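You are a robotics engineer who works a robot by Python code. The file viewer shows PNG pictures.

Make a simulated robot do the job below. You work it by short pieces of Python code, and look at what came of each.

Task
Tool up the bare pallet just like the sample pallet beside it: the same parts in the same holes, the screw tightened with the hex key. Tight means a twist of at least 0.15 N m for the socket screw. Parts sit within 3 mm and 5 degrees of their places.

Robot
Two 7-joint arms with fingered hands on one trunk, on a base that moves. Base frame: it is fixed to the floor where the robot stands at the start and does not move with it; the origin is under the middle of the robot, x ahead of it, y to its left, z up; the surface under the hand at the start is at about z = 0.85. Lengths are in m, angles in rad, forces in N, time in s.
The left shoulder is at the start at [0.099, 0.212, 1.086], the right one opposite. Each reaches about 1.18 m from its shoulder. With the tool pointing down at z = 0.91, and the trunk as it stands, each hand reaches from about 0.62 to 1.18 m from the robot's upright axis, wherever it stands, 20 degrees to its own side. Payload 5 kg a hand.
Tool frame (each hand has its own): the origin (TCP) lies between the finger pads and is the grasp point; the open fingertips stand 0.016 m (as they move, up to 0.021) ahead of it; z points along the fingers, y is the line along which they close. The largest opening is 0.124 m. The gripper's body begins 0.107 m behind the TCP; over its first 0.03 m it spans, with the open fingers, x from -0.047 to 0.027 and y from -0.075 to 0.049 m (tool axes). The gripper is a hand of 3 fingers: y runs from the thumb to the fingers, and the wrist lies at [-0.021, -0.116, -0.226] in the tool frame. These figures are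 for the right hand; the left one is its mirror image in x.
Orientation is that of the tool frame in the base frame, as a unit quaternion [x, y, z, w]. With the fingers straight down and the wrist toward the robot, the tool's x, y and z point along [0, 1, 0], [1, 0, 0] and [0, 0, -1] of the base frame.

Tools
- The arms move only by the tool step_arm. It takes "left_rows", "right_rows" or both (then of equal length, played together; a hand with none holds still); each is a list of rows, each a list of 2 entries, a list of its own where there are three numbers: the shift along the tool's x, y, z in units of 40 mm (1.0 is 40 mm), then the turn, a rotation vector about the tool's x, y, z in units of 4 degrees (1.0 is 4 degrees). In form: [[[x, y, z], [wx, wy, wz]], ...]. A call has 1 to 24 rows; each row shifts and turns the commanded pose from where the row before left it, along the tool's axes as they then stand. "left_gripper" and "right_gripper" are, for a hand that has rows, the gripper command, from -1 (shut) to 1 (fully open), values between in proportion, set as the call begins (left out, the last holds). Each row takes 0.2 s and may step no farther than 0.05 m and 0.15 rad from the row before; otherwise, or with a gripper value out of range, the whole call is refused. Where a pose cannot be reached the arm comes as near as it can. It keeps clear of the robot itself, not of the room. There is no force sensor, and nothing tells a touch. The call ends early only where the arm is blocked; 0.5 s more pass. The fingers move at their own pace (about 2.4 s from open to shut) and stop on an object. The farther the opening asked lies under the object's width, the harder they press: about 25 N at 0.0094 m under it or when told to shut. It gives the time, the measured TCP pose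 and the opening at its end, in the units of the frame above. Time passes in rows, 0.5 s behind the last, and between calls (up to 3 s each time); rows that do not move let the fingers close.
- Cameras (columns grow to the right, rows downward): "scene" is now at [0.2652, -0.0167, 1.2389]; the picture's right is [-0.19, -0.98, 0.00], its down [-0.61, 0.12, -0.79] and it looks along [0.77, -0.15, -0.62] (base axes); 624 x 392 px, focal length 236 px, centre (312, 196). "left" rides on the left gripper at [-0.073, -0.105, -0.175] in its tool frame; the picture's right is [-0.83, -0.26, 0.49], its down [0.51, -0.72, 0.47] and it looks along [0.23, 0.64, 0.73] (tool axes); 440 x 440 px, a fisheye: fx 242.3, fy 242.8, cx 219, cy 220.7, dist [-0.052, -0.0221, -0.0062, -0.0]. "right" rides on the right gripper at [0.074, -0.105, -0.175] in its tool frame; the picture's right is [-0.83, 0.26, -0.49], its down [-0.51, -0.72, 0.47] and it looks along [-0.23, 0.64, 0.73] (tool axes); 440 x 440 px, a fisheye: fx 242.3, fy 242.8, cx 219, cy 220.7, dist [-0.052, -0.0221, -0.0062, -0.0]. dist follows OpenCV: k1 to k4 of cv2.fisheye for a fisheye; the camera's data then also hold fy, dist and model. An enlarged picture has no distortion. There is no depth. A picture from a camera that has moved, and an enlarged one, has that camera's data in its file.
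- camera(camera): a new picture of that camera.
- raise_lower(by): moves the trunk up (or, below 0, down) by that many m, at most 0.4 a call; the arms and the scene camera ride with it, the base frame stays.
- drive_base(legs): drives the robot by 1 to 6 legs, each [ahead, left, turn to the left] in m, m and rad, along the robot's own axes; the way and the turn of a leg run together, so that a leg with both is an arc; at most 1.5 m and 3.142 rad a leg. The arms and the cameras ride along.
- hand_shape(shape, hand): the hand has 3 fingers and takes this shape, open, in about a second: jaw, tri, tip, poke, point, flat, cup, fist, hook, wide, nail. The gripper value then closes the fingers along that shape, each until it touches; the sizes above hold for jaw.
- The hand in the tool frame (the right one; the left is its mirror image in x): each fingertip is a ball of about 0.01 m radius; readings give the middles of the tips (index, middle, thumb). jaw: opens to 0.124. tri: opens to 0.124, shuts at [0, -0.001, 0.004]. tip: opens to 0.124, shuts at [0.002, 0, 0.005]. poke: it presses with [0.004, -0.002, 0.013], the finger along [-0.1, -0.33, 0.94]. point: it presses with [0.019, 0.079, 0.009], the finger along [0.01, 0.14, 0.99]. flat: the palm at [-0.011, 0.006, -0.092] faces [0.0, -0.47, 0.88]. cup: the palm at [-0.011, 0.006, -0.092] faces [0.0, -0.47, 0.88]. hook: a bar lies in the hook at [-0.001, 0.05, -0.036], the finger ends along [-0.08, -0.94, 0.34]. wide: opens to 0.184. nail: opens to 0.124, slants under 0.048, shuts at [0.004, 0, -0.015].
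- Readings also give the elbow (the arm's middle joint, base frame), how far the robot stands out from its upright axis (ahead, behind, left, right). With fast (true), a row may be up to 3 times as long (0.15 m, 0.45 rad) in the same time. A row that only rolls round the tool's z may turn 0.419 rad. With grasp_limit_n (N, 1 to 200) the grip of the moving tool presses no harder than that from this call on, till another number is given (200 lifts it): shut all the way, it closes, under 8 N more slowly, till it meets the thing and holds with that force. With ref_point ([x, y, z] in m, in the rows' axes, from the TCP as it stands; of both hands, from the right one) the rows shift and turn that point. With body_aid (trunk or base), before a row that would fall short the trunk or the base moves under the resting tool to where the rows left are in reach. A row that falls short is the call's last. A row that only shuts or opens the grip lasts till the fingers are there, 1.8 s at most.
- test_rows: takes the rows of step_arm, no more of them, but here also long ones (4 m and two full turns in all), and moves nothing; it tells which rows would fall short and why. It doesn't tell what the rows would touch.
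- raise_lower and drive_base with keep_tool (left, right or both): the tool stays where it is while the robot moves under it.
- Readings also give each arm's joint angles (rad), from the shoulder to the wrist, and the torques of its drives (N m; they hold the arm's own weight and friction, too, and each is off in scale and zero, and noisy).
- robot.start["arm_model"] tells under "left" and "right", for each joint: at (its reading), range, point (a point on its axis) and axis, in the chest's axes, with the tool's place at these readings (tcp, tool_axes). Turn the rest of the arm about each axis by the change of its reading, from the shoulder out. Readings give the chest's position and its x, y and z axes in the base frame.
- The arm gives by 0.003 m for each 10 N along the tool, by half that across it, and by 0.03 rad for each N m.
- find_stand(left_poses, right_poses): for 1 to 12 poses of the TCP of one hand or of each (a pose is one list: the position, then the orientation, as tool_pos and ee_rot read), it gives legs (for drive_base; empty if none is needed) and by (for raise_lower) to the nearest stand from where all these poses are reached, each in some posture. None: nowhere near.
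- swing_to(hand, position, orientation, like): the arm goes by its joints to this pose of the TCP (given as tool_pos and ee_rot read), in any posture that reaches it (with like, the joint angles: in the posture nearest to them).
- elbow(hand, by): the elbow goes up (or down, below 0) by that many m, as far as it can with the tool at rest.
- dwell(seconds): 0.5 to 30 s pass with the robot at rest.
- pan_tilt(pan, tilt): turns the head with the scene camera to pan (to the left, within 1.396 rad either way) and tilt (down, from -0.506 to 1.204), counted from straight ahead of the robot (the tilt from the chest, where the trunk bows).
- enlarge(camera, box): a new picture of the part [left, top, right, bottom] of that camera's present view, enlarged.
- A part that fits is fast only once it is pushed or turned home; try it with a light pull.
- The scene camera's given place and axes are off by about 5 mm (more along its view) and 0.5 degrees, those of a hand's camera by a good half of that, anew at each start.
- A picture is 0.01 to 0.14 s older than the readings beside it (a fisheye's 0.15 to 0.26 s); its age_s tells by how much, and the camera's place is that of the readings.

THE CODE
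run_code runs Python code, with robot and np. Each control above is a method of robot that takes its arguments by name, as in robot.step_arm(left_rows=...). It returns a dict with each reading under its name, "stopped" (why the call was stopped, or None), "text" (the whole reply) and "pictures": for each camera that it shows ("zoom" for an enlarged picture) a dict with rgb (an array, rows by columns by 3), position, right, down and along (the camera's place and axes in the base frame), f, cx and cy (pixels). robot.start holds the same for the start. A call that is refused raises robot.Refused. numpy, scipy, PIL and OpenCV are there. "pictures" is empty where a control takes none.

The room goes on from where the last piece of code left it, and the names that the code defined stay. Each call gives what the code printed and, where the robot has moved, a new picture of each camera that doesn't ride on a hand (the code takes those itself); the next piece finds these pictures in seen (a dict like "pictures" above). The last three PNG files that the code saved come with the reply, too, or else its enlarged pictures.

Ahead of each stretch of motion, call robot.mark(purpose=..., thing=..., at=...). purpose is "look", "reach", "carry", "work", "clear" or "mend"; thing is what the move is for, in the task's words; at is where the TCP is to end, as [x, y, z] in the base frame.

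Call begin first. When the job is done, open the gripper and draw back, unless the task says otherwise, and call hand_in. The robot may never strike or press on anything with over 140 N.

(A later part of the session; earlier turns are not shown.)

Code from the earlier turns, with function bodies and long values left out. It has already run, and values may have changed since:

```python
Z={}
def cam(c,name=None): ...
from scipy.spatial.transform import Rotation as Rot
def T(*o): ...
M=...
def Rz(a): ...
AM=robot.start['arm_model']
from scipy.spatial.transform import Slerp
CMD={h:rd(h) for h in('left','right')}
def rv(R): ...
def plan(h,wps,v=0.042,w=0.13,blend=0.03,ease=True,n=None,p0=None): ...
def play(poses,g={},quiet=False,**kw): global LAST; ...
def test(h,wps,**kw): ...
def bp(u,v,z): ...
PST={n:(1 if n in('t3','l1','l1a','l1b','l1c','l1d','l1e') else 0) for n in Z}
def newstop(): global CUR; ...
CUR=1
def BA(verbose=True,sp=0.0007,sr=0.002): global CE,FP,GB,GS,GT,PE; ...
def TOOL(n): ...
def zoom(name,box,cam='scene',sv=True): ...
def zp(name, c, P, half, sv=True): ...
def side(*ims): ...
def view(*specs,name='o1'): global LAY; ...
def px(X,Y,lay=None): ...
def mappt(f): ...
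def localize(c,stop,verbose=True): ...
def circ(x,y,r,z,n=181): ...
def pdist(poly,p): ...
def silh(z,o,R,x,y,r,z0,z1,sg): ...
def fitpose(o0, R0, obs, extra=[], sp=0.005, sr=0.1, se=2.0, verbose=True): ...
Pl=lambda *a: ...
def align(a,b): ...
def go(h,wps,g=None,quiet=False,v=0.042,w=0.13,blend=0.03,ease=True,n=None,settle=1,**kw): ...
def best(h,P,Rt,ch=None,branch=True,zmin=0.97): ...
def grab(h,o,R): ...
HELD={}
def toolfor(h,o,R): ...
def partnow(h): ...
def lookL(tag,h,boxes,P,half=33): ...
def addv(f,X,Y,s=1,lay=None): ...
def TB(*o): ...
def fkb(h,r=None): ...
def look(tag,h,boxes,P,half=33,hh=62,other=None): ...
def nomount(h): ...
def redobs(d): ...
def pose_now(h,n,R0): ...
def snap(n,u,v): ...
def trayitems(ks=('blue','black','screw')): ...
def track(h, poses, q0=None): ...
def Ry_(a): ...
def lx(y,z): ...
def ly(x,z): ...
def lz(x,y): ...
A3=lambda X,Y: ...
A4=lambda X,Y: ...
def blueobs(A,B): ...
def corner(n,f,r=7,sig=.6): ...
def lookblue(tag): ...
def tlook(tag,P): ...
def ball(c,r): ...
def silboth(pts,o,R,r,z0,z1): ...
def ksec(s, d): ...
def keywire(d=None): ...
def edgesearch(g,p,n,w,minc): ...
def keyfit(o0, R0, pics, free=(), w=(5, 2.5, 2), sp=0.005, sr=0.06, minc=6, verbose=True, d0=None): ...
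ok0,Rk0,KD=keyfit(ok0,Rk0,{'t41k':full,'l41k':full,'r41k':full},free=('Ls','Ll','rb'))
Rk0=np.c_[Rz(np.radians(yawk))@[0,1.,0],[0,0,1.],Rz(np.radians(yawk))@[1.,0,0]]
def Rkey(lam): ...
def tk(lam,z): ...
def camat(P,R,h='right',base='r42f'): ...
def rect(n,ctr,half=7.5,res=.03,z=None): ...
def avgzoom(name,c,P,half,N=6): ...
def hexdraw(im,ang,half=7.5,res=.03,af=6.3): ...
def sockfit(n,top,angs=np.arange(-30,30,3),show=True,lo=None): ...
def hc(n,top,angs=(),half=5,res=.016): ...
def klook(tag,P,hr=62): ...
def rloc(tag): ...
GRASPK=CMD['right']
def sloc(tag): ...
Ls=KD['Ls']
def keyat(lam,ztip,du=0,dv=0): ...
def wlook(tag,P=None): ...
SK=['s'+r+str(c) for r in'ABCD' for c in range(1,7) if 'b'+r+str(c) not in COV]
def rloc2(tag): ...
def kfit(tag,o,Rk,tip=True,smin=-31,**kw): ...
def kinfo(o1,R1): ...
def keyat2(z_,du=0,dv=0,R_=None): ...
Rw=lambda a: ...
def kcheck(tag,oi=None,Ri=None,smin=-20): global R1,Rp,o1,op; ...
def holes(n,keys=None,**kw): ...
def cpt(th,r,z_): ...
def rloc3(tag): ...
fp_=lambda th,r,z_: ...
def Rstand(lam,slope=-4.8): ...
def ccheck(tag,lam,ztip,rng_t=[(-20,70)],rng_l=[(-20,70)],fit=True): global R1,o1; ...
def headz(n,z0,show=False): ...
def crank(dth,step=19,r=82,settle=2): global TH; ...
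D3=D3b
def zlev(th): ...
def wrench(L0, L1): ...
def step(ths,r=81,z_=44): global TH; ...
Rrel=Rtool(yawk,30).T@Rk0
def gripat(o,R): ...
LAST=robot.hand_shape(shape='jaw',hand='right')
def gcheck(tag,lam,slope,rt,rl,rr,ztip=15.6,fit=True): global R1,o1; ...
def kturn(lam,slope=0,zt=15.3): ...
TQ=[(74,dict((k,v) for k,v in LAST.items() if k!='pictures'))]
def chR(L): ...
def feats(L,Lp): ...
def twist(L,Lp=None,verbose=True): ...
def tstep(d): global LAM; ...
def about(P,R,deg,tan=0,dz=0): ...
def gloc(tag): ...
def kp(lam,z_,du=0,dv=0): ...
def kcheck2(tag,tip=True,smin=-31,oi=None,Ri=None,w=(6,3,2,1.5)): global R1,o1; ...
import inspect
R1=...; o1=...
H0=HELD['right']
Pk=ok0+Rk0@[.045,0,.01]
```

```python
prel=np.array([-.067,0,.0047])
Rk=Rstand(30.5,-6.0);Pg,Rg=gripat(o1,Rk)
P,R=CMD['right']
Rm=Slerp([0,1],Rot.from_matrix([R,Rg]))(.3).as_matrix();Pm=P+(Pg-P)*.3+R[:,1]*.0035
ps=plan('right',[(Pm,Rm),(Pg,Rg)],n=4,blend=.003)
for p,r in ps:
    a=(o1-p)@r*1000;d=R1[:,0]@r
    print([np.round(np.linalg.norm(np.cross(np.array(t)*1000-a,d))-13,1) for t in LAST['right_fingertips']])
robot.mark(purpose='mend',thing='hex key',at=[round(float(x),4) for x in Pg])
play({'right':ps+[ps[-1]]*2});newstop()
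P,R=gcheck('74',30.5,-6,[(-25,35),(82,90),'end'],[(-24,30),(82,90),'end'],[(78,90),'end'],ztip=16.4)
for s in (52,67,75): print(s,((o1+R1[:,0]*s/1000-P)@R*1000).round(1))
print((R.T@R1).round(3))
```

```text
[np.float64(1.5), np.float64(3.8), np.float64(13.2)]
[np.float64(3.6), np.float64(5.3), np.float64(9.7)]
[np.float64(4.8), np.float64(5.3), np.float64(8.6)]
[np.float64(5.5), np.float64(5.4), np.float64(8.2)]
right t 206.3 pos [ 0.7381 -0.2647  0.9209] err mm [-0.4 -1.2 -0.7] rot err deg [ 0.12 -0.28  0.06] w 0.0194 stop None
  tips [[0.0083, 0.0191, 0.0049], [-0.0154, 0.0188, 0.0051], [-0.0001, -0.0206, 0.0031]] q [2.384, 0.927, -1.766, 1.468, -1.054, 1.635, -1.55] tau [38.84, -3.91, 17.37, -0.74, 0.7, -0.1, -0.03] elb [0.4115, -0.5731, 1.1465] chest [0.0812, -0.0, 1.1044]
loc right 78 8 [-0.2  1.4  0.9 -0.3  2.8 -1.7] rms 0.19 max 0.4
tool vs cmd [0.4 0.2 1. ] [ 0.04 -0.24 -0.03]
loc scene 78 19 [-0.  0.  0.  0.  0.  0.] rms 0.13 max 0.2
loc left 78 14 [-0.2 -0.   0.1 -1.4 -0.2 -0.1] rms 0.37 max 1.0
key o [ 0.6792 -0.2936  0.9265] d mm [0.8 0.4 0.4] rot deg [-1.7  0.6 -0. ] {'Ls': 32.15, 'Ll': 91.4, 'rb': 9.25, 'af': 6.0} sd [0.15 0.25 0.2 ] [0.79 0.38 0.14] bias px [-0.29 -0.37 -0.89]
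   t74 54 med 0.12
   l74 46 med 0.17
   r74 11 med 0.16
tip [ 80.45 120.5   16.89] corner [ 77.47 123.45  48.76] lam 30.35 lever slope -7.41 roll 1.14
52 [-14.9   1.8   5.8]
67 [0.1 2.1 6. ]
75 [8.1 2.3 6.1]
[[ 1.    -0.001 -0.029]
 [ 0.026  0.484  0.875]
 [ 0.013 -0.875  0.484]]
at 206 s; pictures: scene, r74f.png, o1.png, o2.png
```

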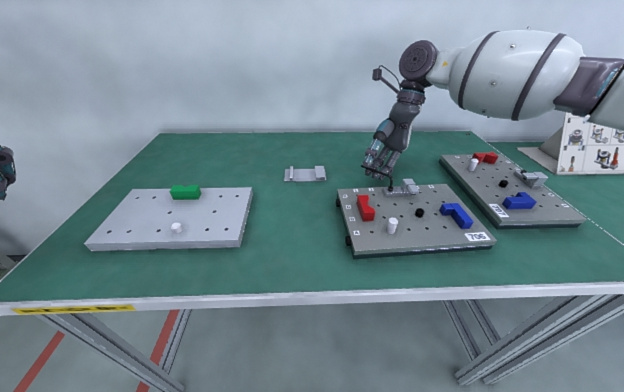

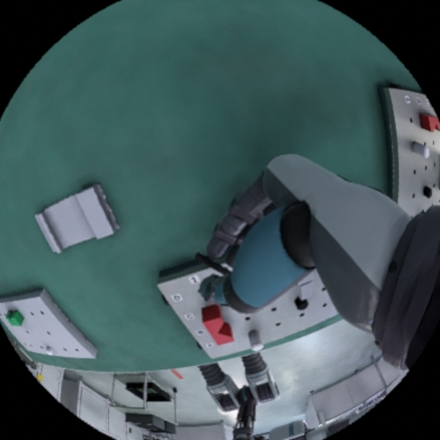

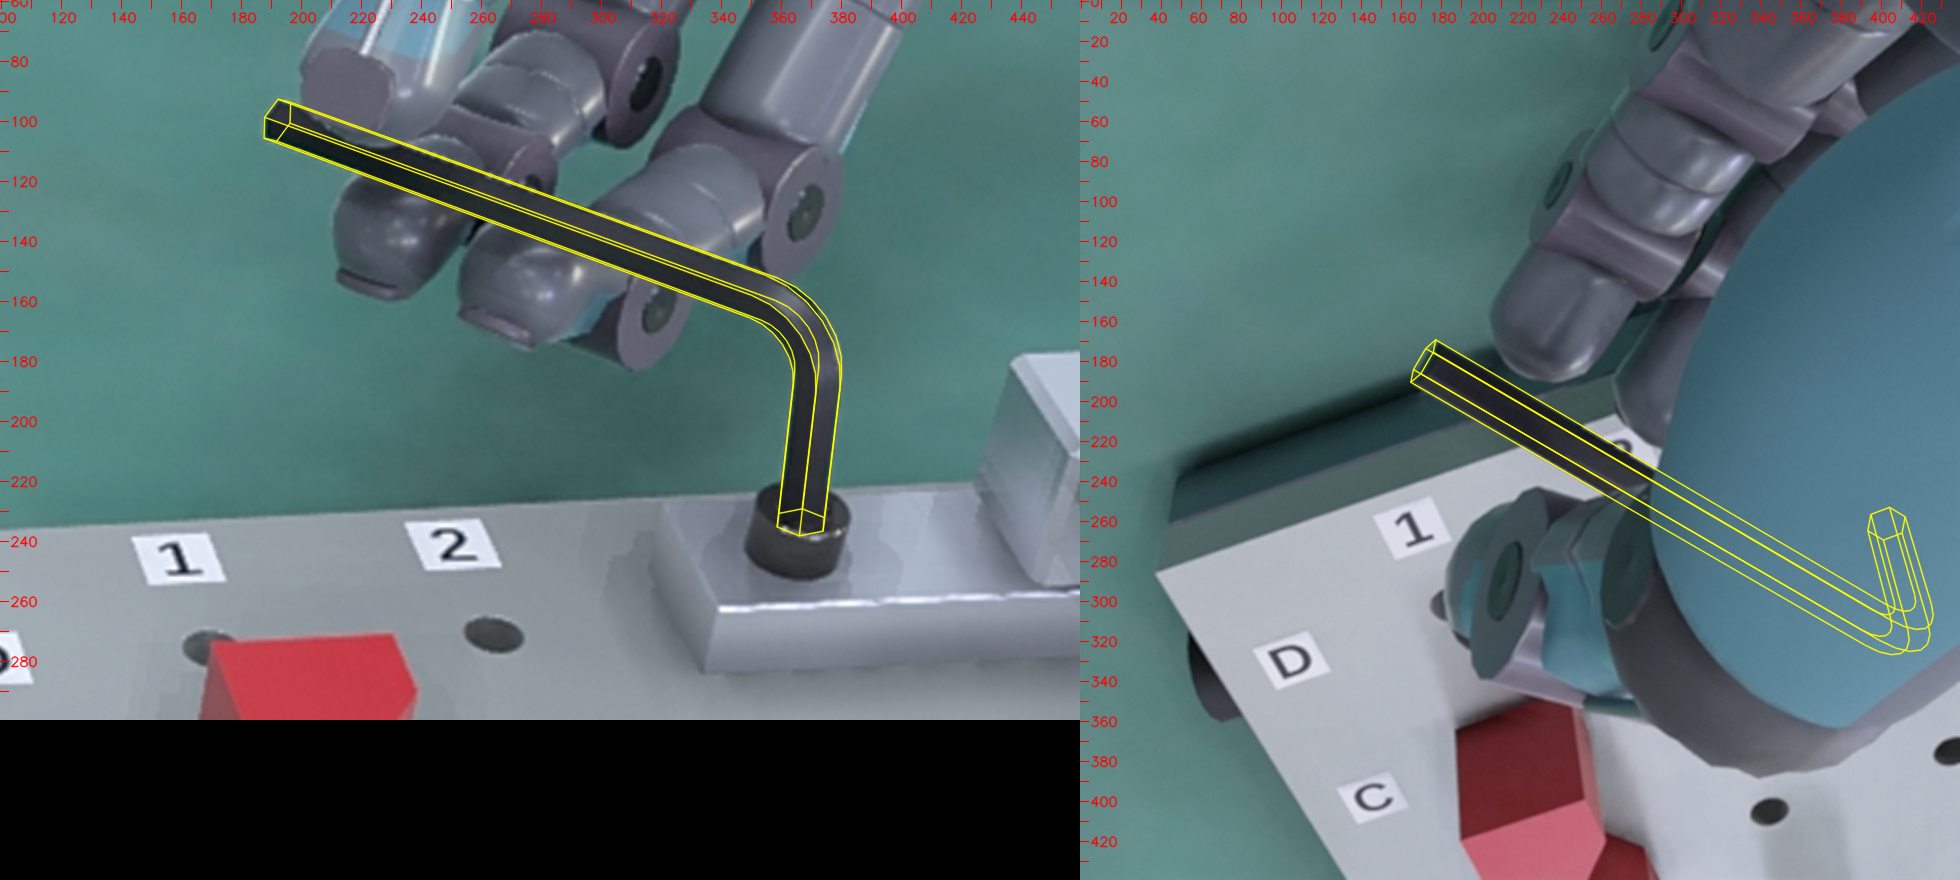

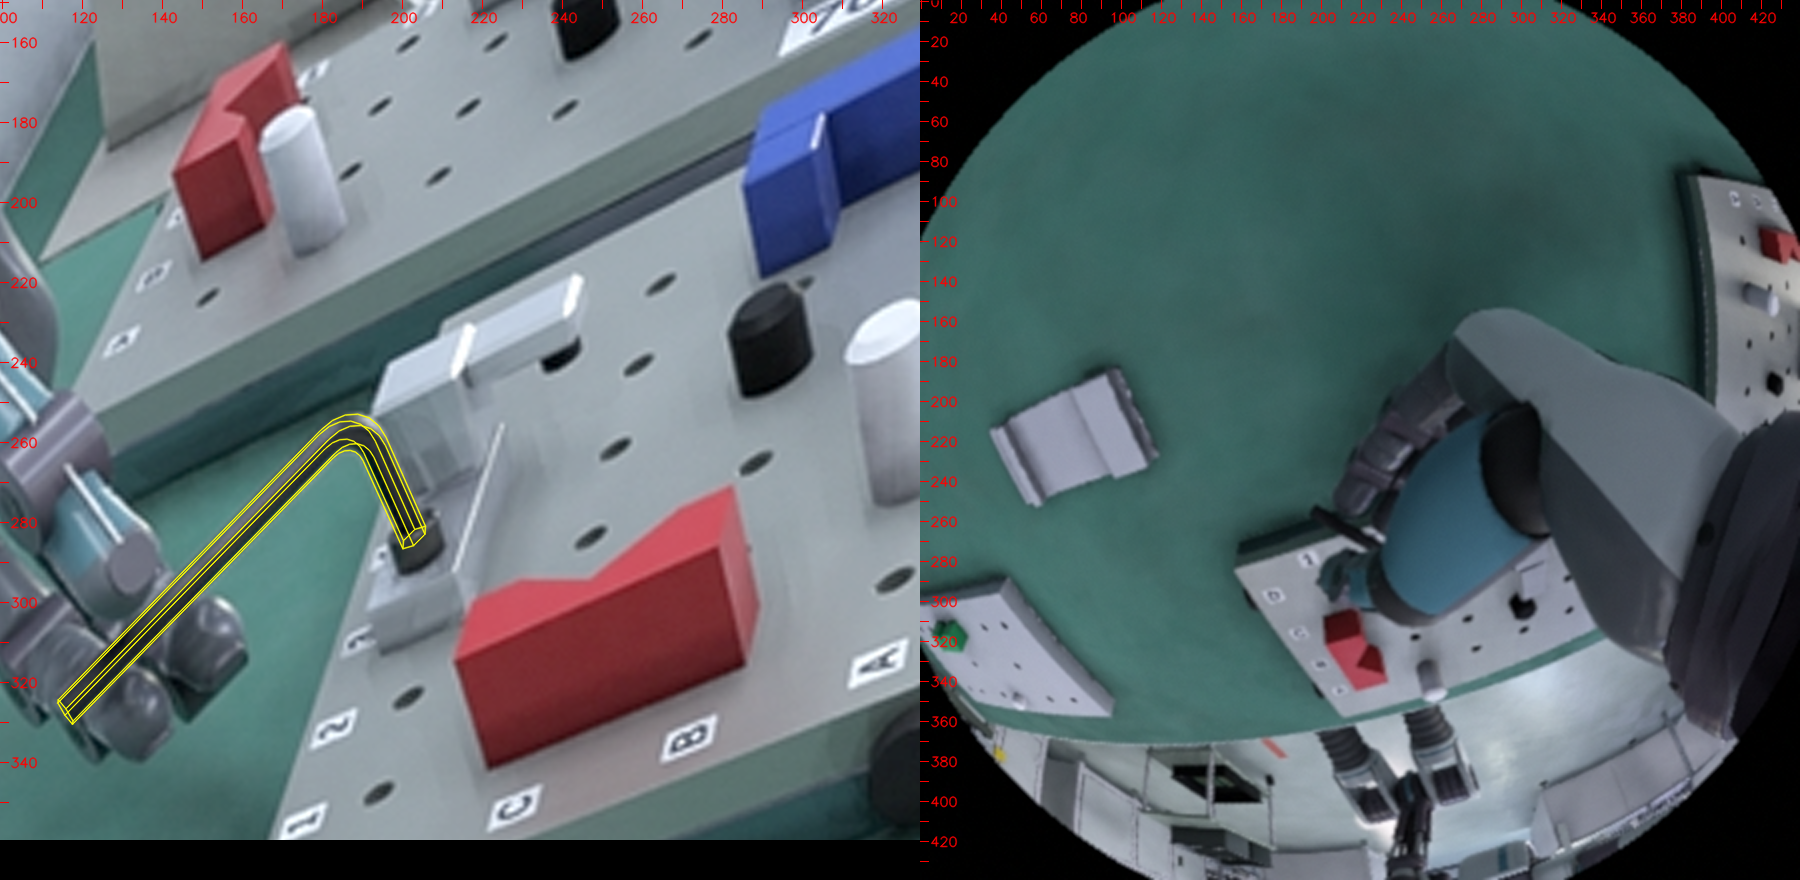

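```python
P,R=CMD['right']
Pn=P+R@np.array([0,.002,.002])
play({'right':[(Pn,R)]*2},quiet=True)
play({'right':[(Pn,R)]},{'right':-1},grasp_limit_n=25);newstop()
P,R=gcheck('75',30.5,-6.5,[(-25,35),(84,90),'end'],[(-24,30),(84,90),'end'],[(80,90),'end'],ztip=16.6)
for s in (52,67,75): print(s,((o1+R1[:,0]*s/1000-P)@R*1000).round(1))
print((R.T@R1).round(3));twist(LAST)
```

```text
right t 208.3 pos [ 0.7367 -0.2639  0.9185] err mm [-1.2 -0.8 -0.4] rot err deg [-0.08 -0.18  0.02] w 0.0 stop None
  tips [[0.0139, 0.0057, 0.0057], [-0.0145, 0.0076, 0.0038], [-0.0004, -0.0135, 0.0026]] q [2.381, 0.929, -1.766, 1.471, -1.058, 1.634, -1.548] tau [38.4, -4.09, 16.68, -2.01, 0.6, -1.05, -0.05] elb [0.4089, -0.5736, 1.1452] chest [0.0812, -0.0, 1.1044]
loc right 79 10 [ 0.9  1.9  1.1 -0.4  1.   1.7] rms 0.22 max 0.5
tool vs cmd [-0.3  0.5  0.6] [-0.04 -0.2   0.06]
loc scene 79 19 [ 0.   0.1  0.   0.1 -0.   0.2] rms 0.2 max 0.5
loc left 79 14 [-0.3 -0.1  0.1 -1.7 -0.1 -0.1] rms 0.33 max 0.9
key o [ 0.6792 -0.2947  0.9267] d mm [ 0.6 -0.8  0.4] rot deg [ 0.1 -0.2  1.3] {'Ls': 32.15, 'Ll': 91.4, 'rb': 9.25, 'af': 6.0} sd [0.14 0.24 0.19] [0.78 0.39 0.13] bias px [-0.27 -0.35 -0.74]
   t75 55 med 0.1
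   l75 43 med 0.21
   r75 11 med 0.16
tip [ 80.75 120.8   17.02] corner [ 78.57 123.59  48.97] lam 31.79 lever slope -6.32 roll 0.01
52 [-15.   -1.5   2.7]
67 [-0.  -1.6  3.1]
75 [ 8.  -1.6  3.3]
[[ 1.     0.022 -0.008]
 [-0.004  0.5    0.866]
 [ 0.023 -0.866  0.5  ]]
  F [ 3.6  0.6 -1.2] couple [ 0.23 -0.05  0.06] twist cw 0.03 +- 0.08 force part 0.09 res [-0.03  0.25 -0.41 -1.24 -0.15 -1.09 -0.01] tips [[13.9, 5.7, 5.7], [-14.5, 7.6, 3.8], [-0.4, -13.5, 2.6]]
at 208 s; pictures: scene, r75f.png, o1.png, o2.png
```

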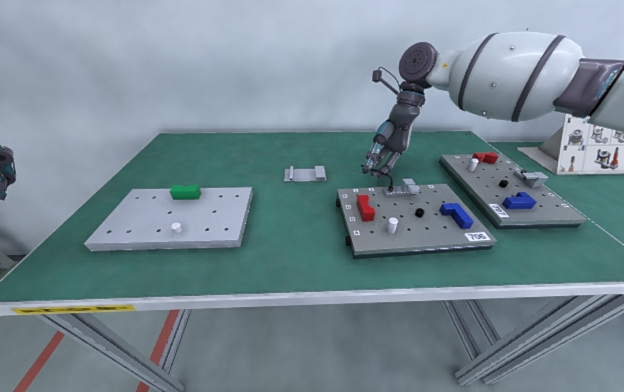

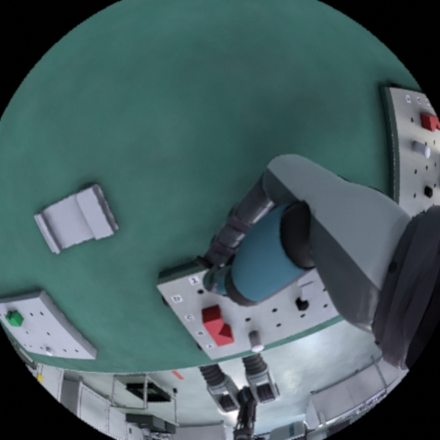

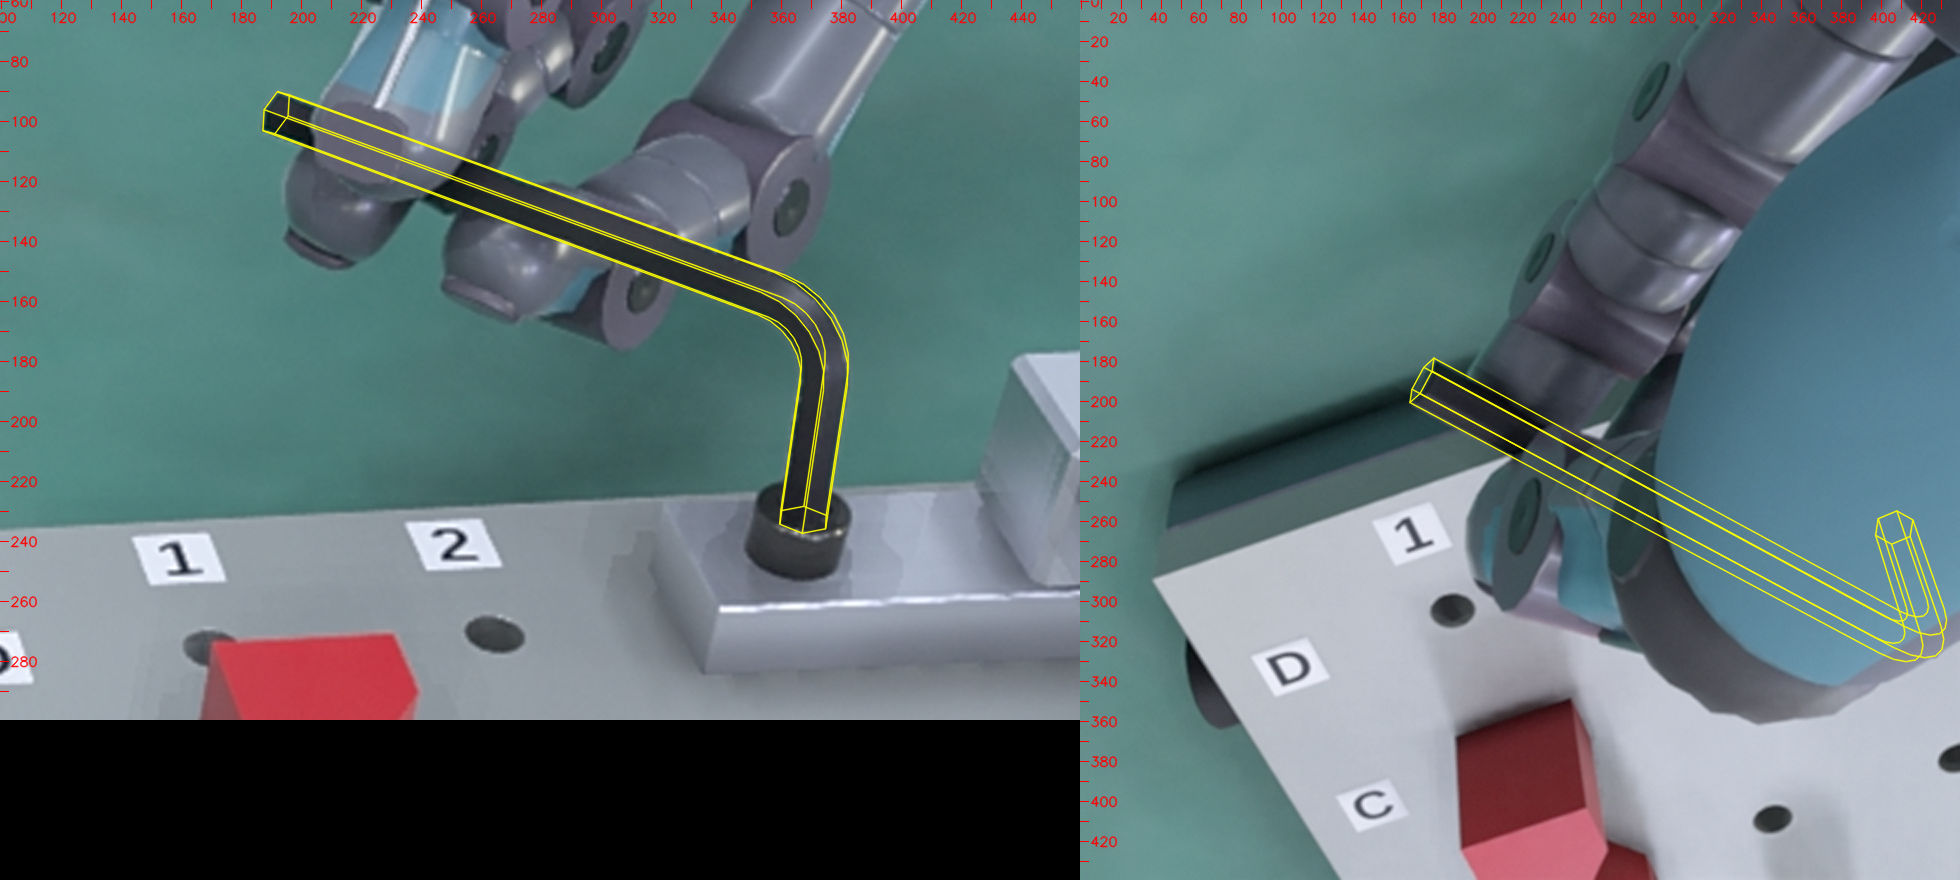

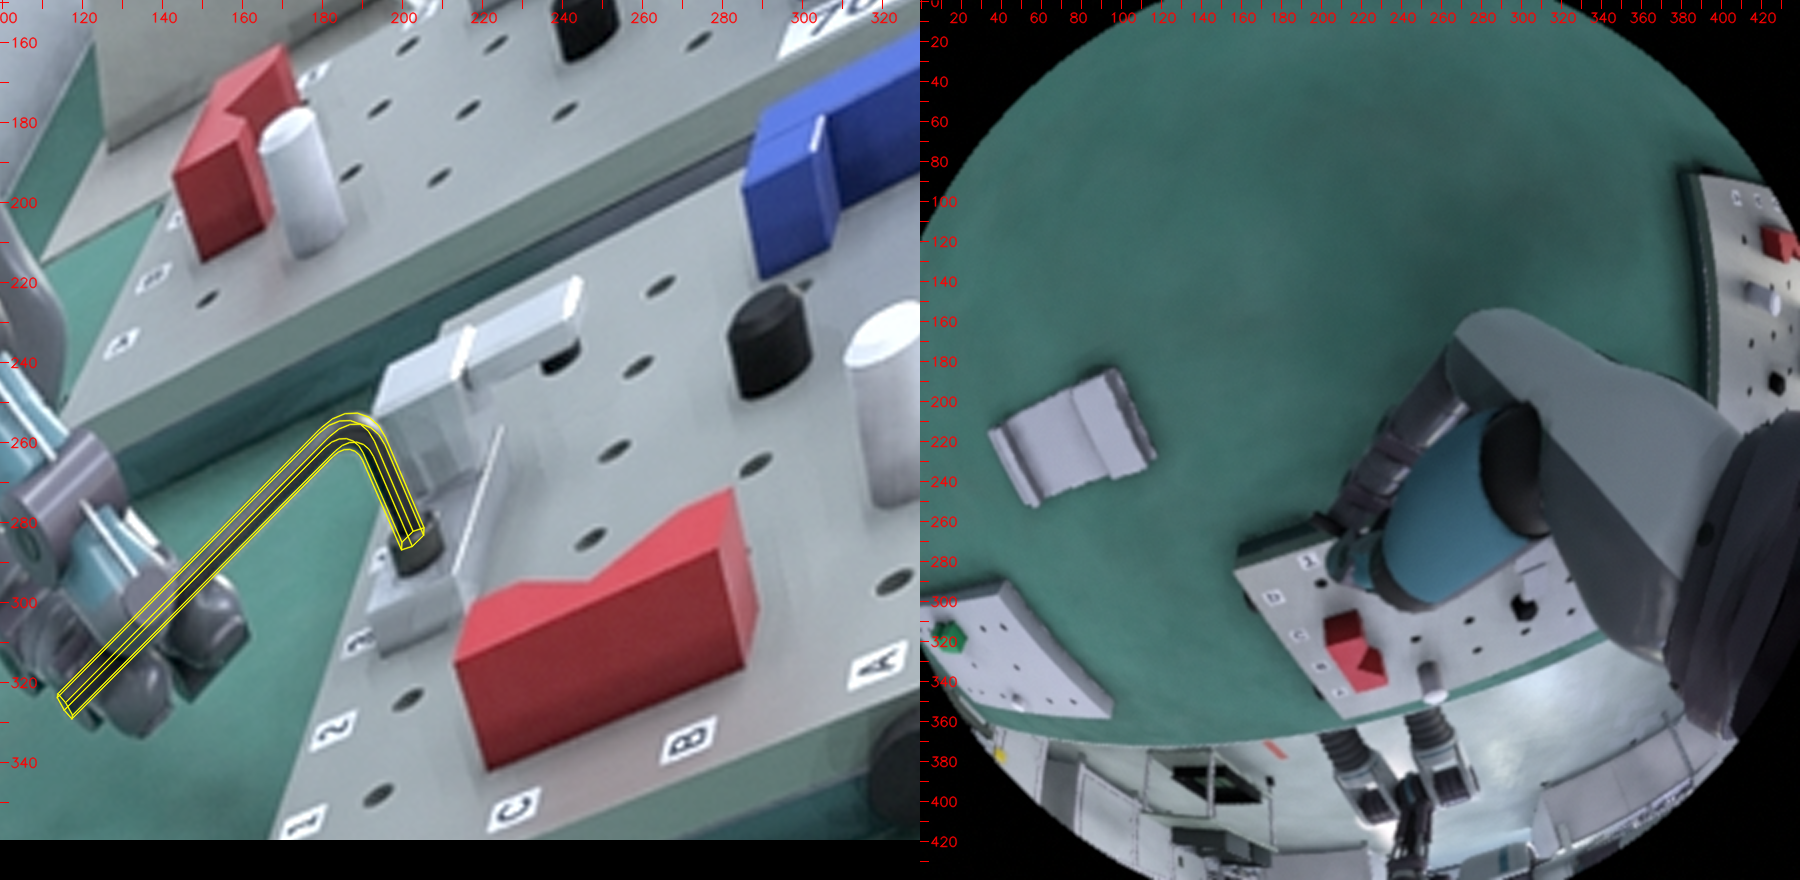

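```python
HELD['right']=((o1-P)@R,R.T@R1)
tgt=keyat2(15.0,.4,.4,Rstand(31,-1))
robot.mark(purpose='work',thing='socket screw',at=[round(float(x),4) for x in tgt[0]])
play({'right':[keyat2(16.4,.6,.4,Rstand(31.5,-3)),keyat2(15.4,.4,.4,Rstand(31,-1.3)),tgt,tgt]});newstop()
P,R=gcheck('76',31,-1,[(-25,35),(86,90),'end'],[(-24,30),(84,90),'end'],[(80,90),'end'],ztip=16.0)
for s in (52,67,75): print(s,((o1+R1[:,0]*s/1000-P)@R*1000).round(1))
print((R.T@R1).round(3));twist(LAST)
```

```text
right t 209.5 pos [ 0.7345 -0.2642  0.924 ] err mm [-1.   0.2  0.1] rot err deg [-0.03 -0.03 -0.04] w 0.0 stop None
  tips [[0.0122, 0.0063, 0.0055], [-0.0145, 0.0076, 0.0038], [-0.0005, -0.0132, 0.0028]] q [2.374, 0.981, -1.74, 1.529, -1.07, 1.555, -1.555] tau [35.91, -3.38, 17.25, -0.27, 0.53, -0.43, -0.16] elb [0.3895, -0.5899, 1.1401] chest [0.0811, 0.0001, 1.1044]
loc right 80 8 [-0.5  0.8  0.8  1.1  1.2 -0.3] rms 0.17 max 0.3
tool vs cmd [-0.   0.3 -0.2] [ 0.03  0.09 -0.11]
loc scene 80 19 [-0.  0.  0. -0. -0.  0.] rms 0.13 max 0.3
loc left 80 15 [-0.3 -0.   0.1 -1.7  0.2  0. ] rms 0.29 max 0.9
key o [ 0.6771 -0.2966  0.9252] d mm [ 1.1 -1.1 -0.6] rot deg [0.7 0.7 1.5] {'Ls': 32.15, 'Ll': 91.4, 'rb': 9.25, 'af': 6.0} sd [0.16 0.25 0.22] [0.93 0.48 0.18] bias px [-0.27 -0.35 -0.83]
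   t76 54 med 0.12
   l76 40 med 0.19
   r76 11 med 0.18
tip [ 80.63 120.83  15.36] corner [ 80.62 121.69  47.5 ] lam 32.49 lever slope -1.21 roll -0.94
52 [-14.9  -1.9   2.6]
67 [ 0.1 -2.1  3.3]
75 [ 8.1 -2.2  3.7]
[[ 0.999  0.049 -0.011]
 [-0.015  0.512  0.859]
 [ 0.048 -0.857  0.512]]
  F [ 0.7 -0.3 -1.3] couple [ 0.13 -0.1   0.06] twist cw -0.02 +- 0.08 force part 0.04 res [-1.14  0.99 -0.22  0.23 -0.23 -0.3  -0.11] tips [[12.2, 6.3, 5.5], [-14.5, 7.6, 3.8], [-0.5, -13.2, 2.8]]
at 209 s; pictures: scene, r76f.png, o1.png, o2.png
```

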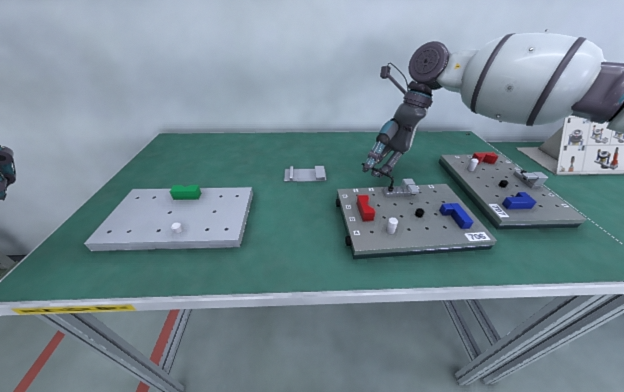

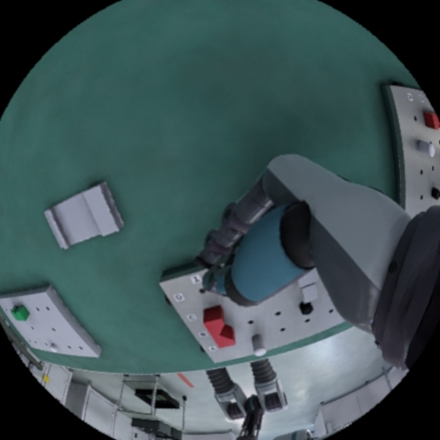

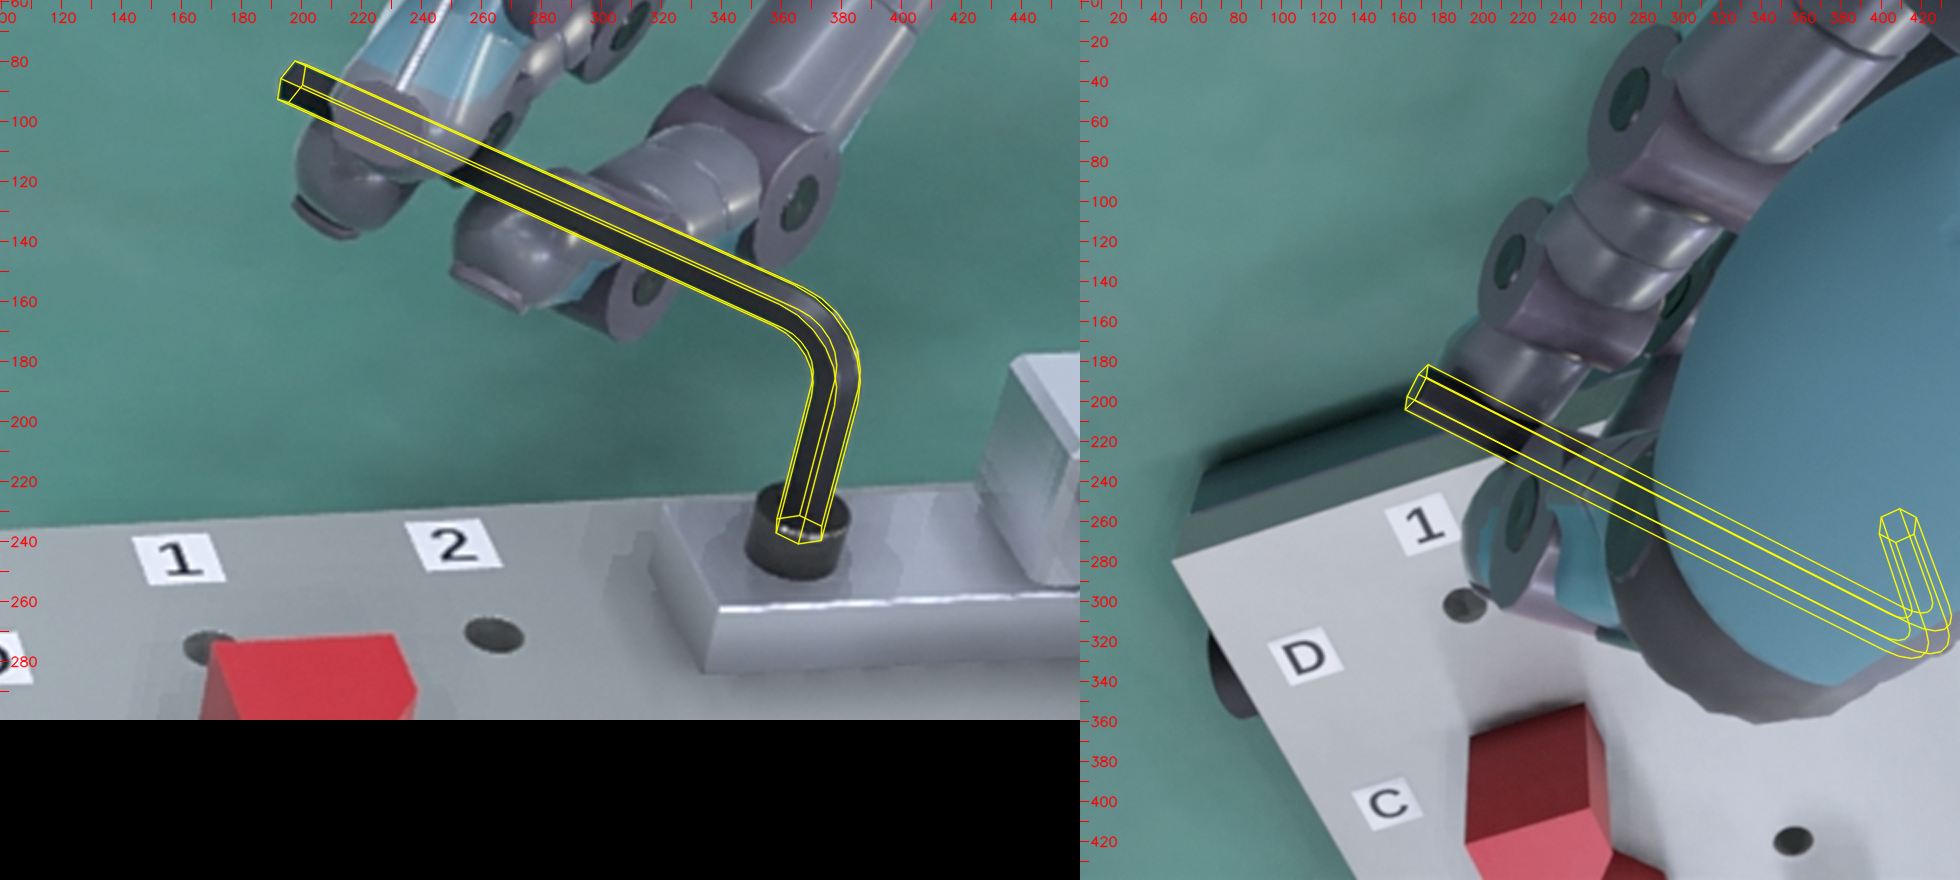

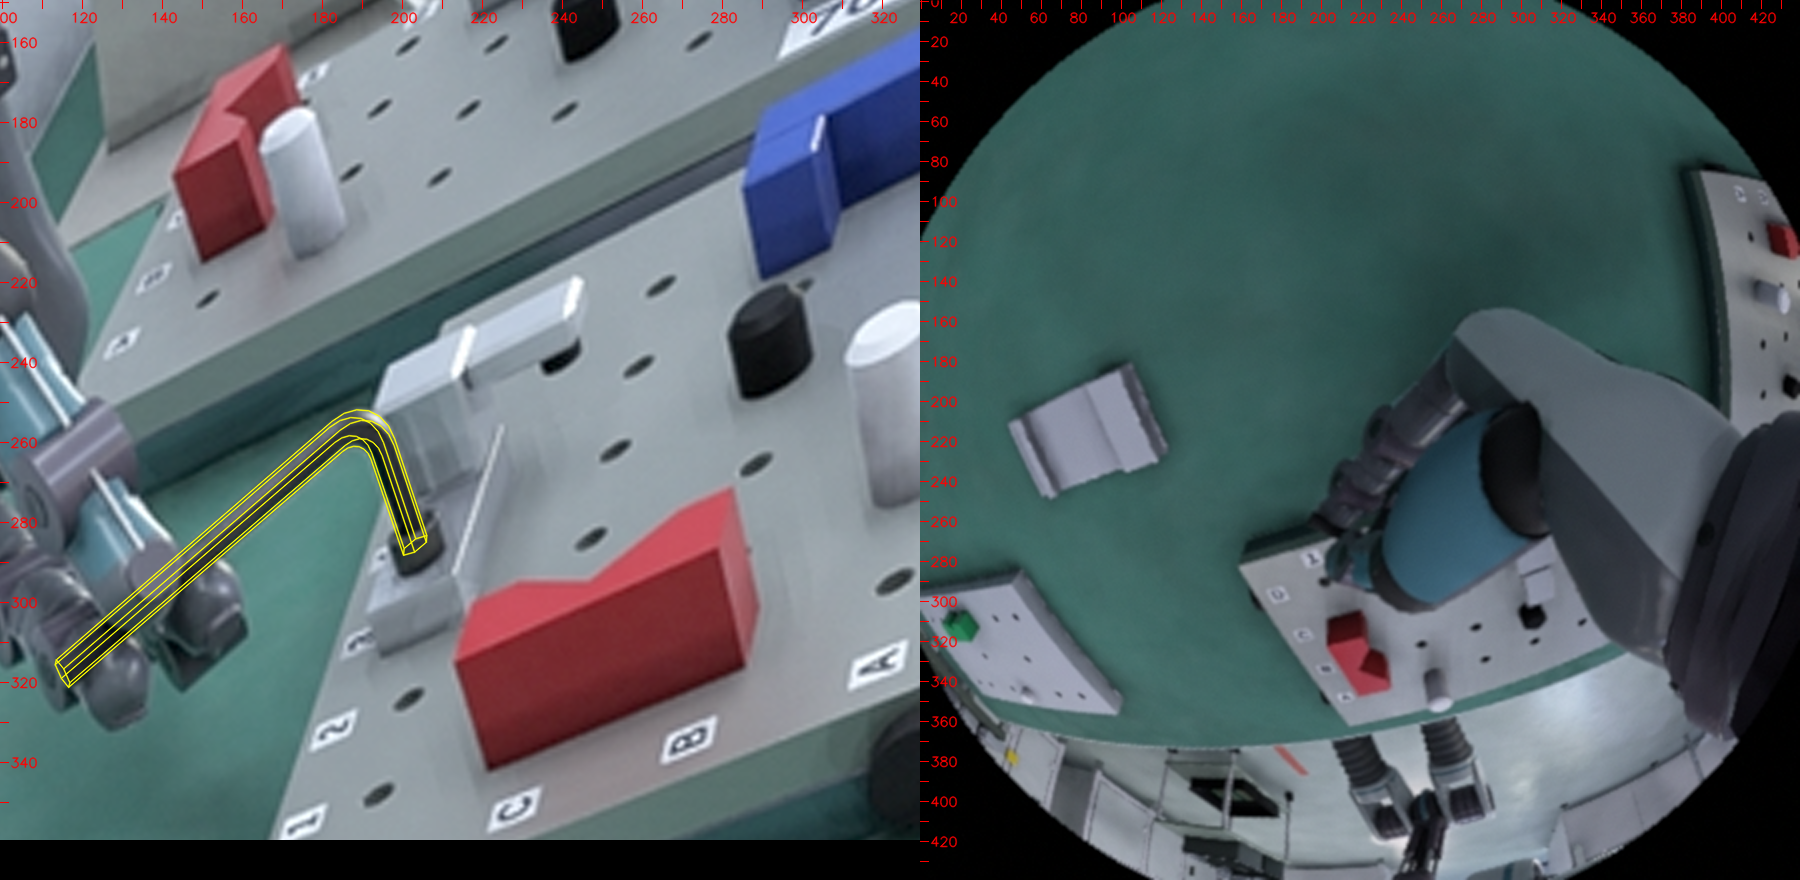

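```python
D3s=D3.copy();D3c=bp(80.3,120.4,0)
def about2(P,R,deg,tan=0,dz=0):
    Q=Rz(np.radians(deg));d=Q@(P-D3c);t=np.array([d[1],-d[0],0]);t/=np.linalg.norm(t);return D3c+d+t*tan/1000+[0,0,dz/1000],Q@R
P0t,R0t=CMD['right'];H76=((o1-P)@R,R.T@R1)
ang=[3,9,16,23,30,36,40,42]
ps=[about2(P0t,R0t,-a,tan=a/42*.8) for a in ang]
robot.mark(purpose='work',thing='socket screw',at=[round(float(x),4) for x in ps[-1][0]])
Lp=LAST;play({'right':ps});newstop();twist(LAST,Lp);TQ2=[(42,{k:v for k,v in LAST.items() if k!='pictures'})]
def gcheck2(tag,lam,slope,rt,rl,rr,ztip=15.6,Pc=None):
    global o1,R1
    n='r'+tag;cam('right',n+'f');PST[n+'f']=CUR;zoom(n,(150,200,274,324),'right',False);holes(n)
    zp(n+'a','right',bp(40,40,0),60,False);holes(n+'a');zp(n+'b','right',bp(40,100,0),50,False);holes(n+'b');zoom(n+'c',(290,0,440,150),'right',False);holes(n+'c',keys=SK);localize('right',CUR)
    P,R=TOOL(n);print('tool vs cmd',((P-CMD['right'][0])*1000).round(1),np.degrees(rv(R@CMD['right'][1].T)).round(2))
    Pc=bp(100,150,35) if Pc is None else Pc;zp('t'+tag,'scene',Pc,33,False);zp('l'+tag,'left',Pc,37,False);holes('t'+tag);holes('l'+tag);sloc(tag)
    R1=Rstand(lam,slope);o1=bp(80.3,120.4,ztip)-R1[:,2]*Ls/1000
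    o1,R1,_=keyfit(o1,R1,{'t'+tag:rt,'l'+tag:rl,n:rr},w=(8,4,2,1.5),minc=3);kinfo(o1,R1)
    it=[(M['key'],o1,R1)]
    view(('t'+tag,(170,60,460,330),4,it,(255,255,0),1.3),(n,(0,0,440,440),2,it,(255,255,0),1.3),name='o1')
    view(('l'+tag,(110,110,330,330),4,it,(255,255,0),1.3),(n+'f',(0,0,440,440),2),name='o2')
    for s in (52,67,79): print(s,((o1+R1[:,0]*s/1000-P)@R*1000).round(1))
    print('hand lam',np.degrees(np.arctan2(R[1,0],R[0,0])).round(1),(R.T@R1).round(3).tolist())
    return P,R
P,R=gcheck2('77',-8,-1,[(-25,35)],[(-24,40),(84,90),'end'],[(80,90),'end'])
```

```text
right t 211.4 pos [ 0.7415 -0.3119  0.923 ] err mm [ 0.3  1.3 -0.9] rot err deg [-0.09 -0.24 -0.19] w 0.0 stop None
  tips [[0.0083, 0.0071, 0.0053], [-0.0157, 0.0076, 0.0039], [-0.0001, -0.0129, 0.0031]] q [2.429, 1.201, -1.782, 1.768, -1.187, 1.292, -0.838] tau [29.27, -4.85, 17.19, -2.1, -0.19, -0.13, -0.04] elb [0.2986, -0.6437, 1.1348] chest [0.082, 0.0005, 1.108]
  F [-0.3 -3.8 -0.2] couple [ 0.04 -0.01  0.06] twist cw 0.20 +- 0.09 force part 0.26 res [-0.67  2.25 -0.43 -1.91 -0.63  0.45  0.02] tips [[8.3, 7.1, 5.3], [-15.7, 7.6, 3.9], [-0.1, -12.9, 3.1]]
loc right 81 24 [-0.4  1.2 -0.1 -0.   6.  14.8] rms 0.19 max 0.4
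tool vs cmd [0.  2.4 0.1] [-0.    0.16  0.67]
loc scene 81 21 [-0.  -0.   0.   0.  -0.   0.1] rms 0.13 max 0.2
loc left 81 15 [-0.4 -0.3  0.1 -1.7 -0.1 -0.3] rms 0.2 max 0.4
key o [ 0.6759 -0.2962  0.9254] d mm [-0.5 -0.  -0.1] rot deg [ 0.7 -0.4 -0.9] {'Ls': 32.15, 'Ll': 91.4, 'rb': 9.25, 'af': 6.0} sd [0.08 0.12 0.18] [0.43 0.22 0.11] bias px [-0.68 -0.07 -0.71]
   t77 47 med 0.15
   l77 56 med 0.19
   r77 13 med 0.05
tip [ 79.98 120.12  15.52] corner [ 80.4  120.48  47.66] lam -8.88 lever slope -0.68 roll -0.72
Traceback (most recent call last):
  File "code174", line 24, in <module>
    P,R=gcheck2('77',-8,-1,[(-25,35)],[(-24,40),(84,90),'end'],[(80,90),'end'])
        ~~~~~~~^^^^^^^^^^^^^^^^^^^^^^^^^^^^^^^^^^^^^^^^^^^^^^^^^^^^^^^^^^^^^^^^
  File "code174", line 19, in gcheck2
    view(('t'+tag,(170,60,460,330),4,it,(255,255,0),1.3),(n,(0,0,440,440),2,it,(255,255,0),1.3),name='o1')
    ~~~~^^^^^^^^^^^^^^^^^^^^^^^^^^^^^^^^^^^^^^^^^^^^^^^^^^^^^^^^^^^^^^^^^^^^^^^^^^^^^^^^^^^^^^^^^^^^^^^^^^
  File "code24", line 8, in view
    assert x<=1990 and max(i.shape[0] for i in ims)<=1990,x
           ^^^^^^^^^^^^^^^^^^^^^^^^^^^^^^^^^^^^^^^^^^^^^^
AssertionError: 2040
at 211 s; pictures: scene, r77f.png
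```

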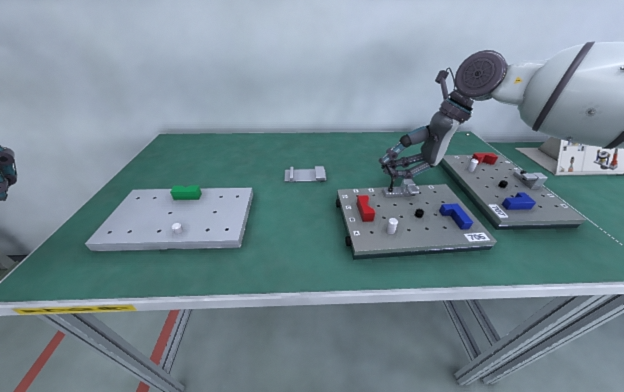

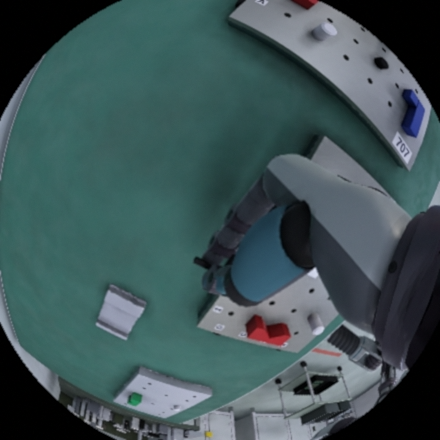

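```python
src=inspect.getsource(gcheck2).replace('(170,60,460,330),4','(180,60,450,330),4');exec(src)
P,R=TOOL('r77');tag='77';n='r77'
it=[(M['key'],o1,R1)]
view(('t'+tag,(180,60,450,330),4,it,(255,255,0),1.3),(n,(0,0,440,440),2,it,(255,255,0),1.3),name='o1')
view(('l'+tag,(110,110,330,330),4,it,(255,255,0),1.3),(n+'f',(0,0,440,440),2),name='o2')
for s in (52,67,79): print(s,((o1+R1[:,0]*s/1000-P)@R*1000).round(1))
print('hand lam',np.degrees(np.arctan2(R[1,0],R[0,0])).round(1),(R.T@R1).round(3).tolist())
zp('t77w','scene',bp(130,150,45),25,False);zp('l77w','left',bp(130,150,45),25,False)
view(('t77w',(60,0,560,392),2),('l77w',(0,0,440,440),2),name='o3')
```

```text
52 [-15.   -2.3   2.8]
67 [-0.  -2.7  3.4]
79 [12.  -3.   3.9]
hand lam -11.6 [[0.999, 0.047, -0.001], [-0.024, 0.51, 0.86], [0.041, -0.859, 0.511]]
at 211 s; pictures: o1.png, o2.png, o3.png
```

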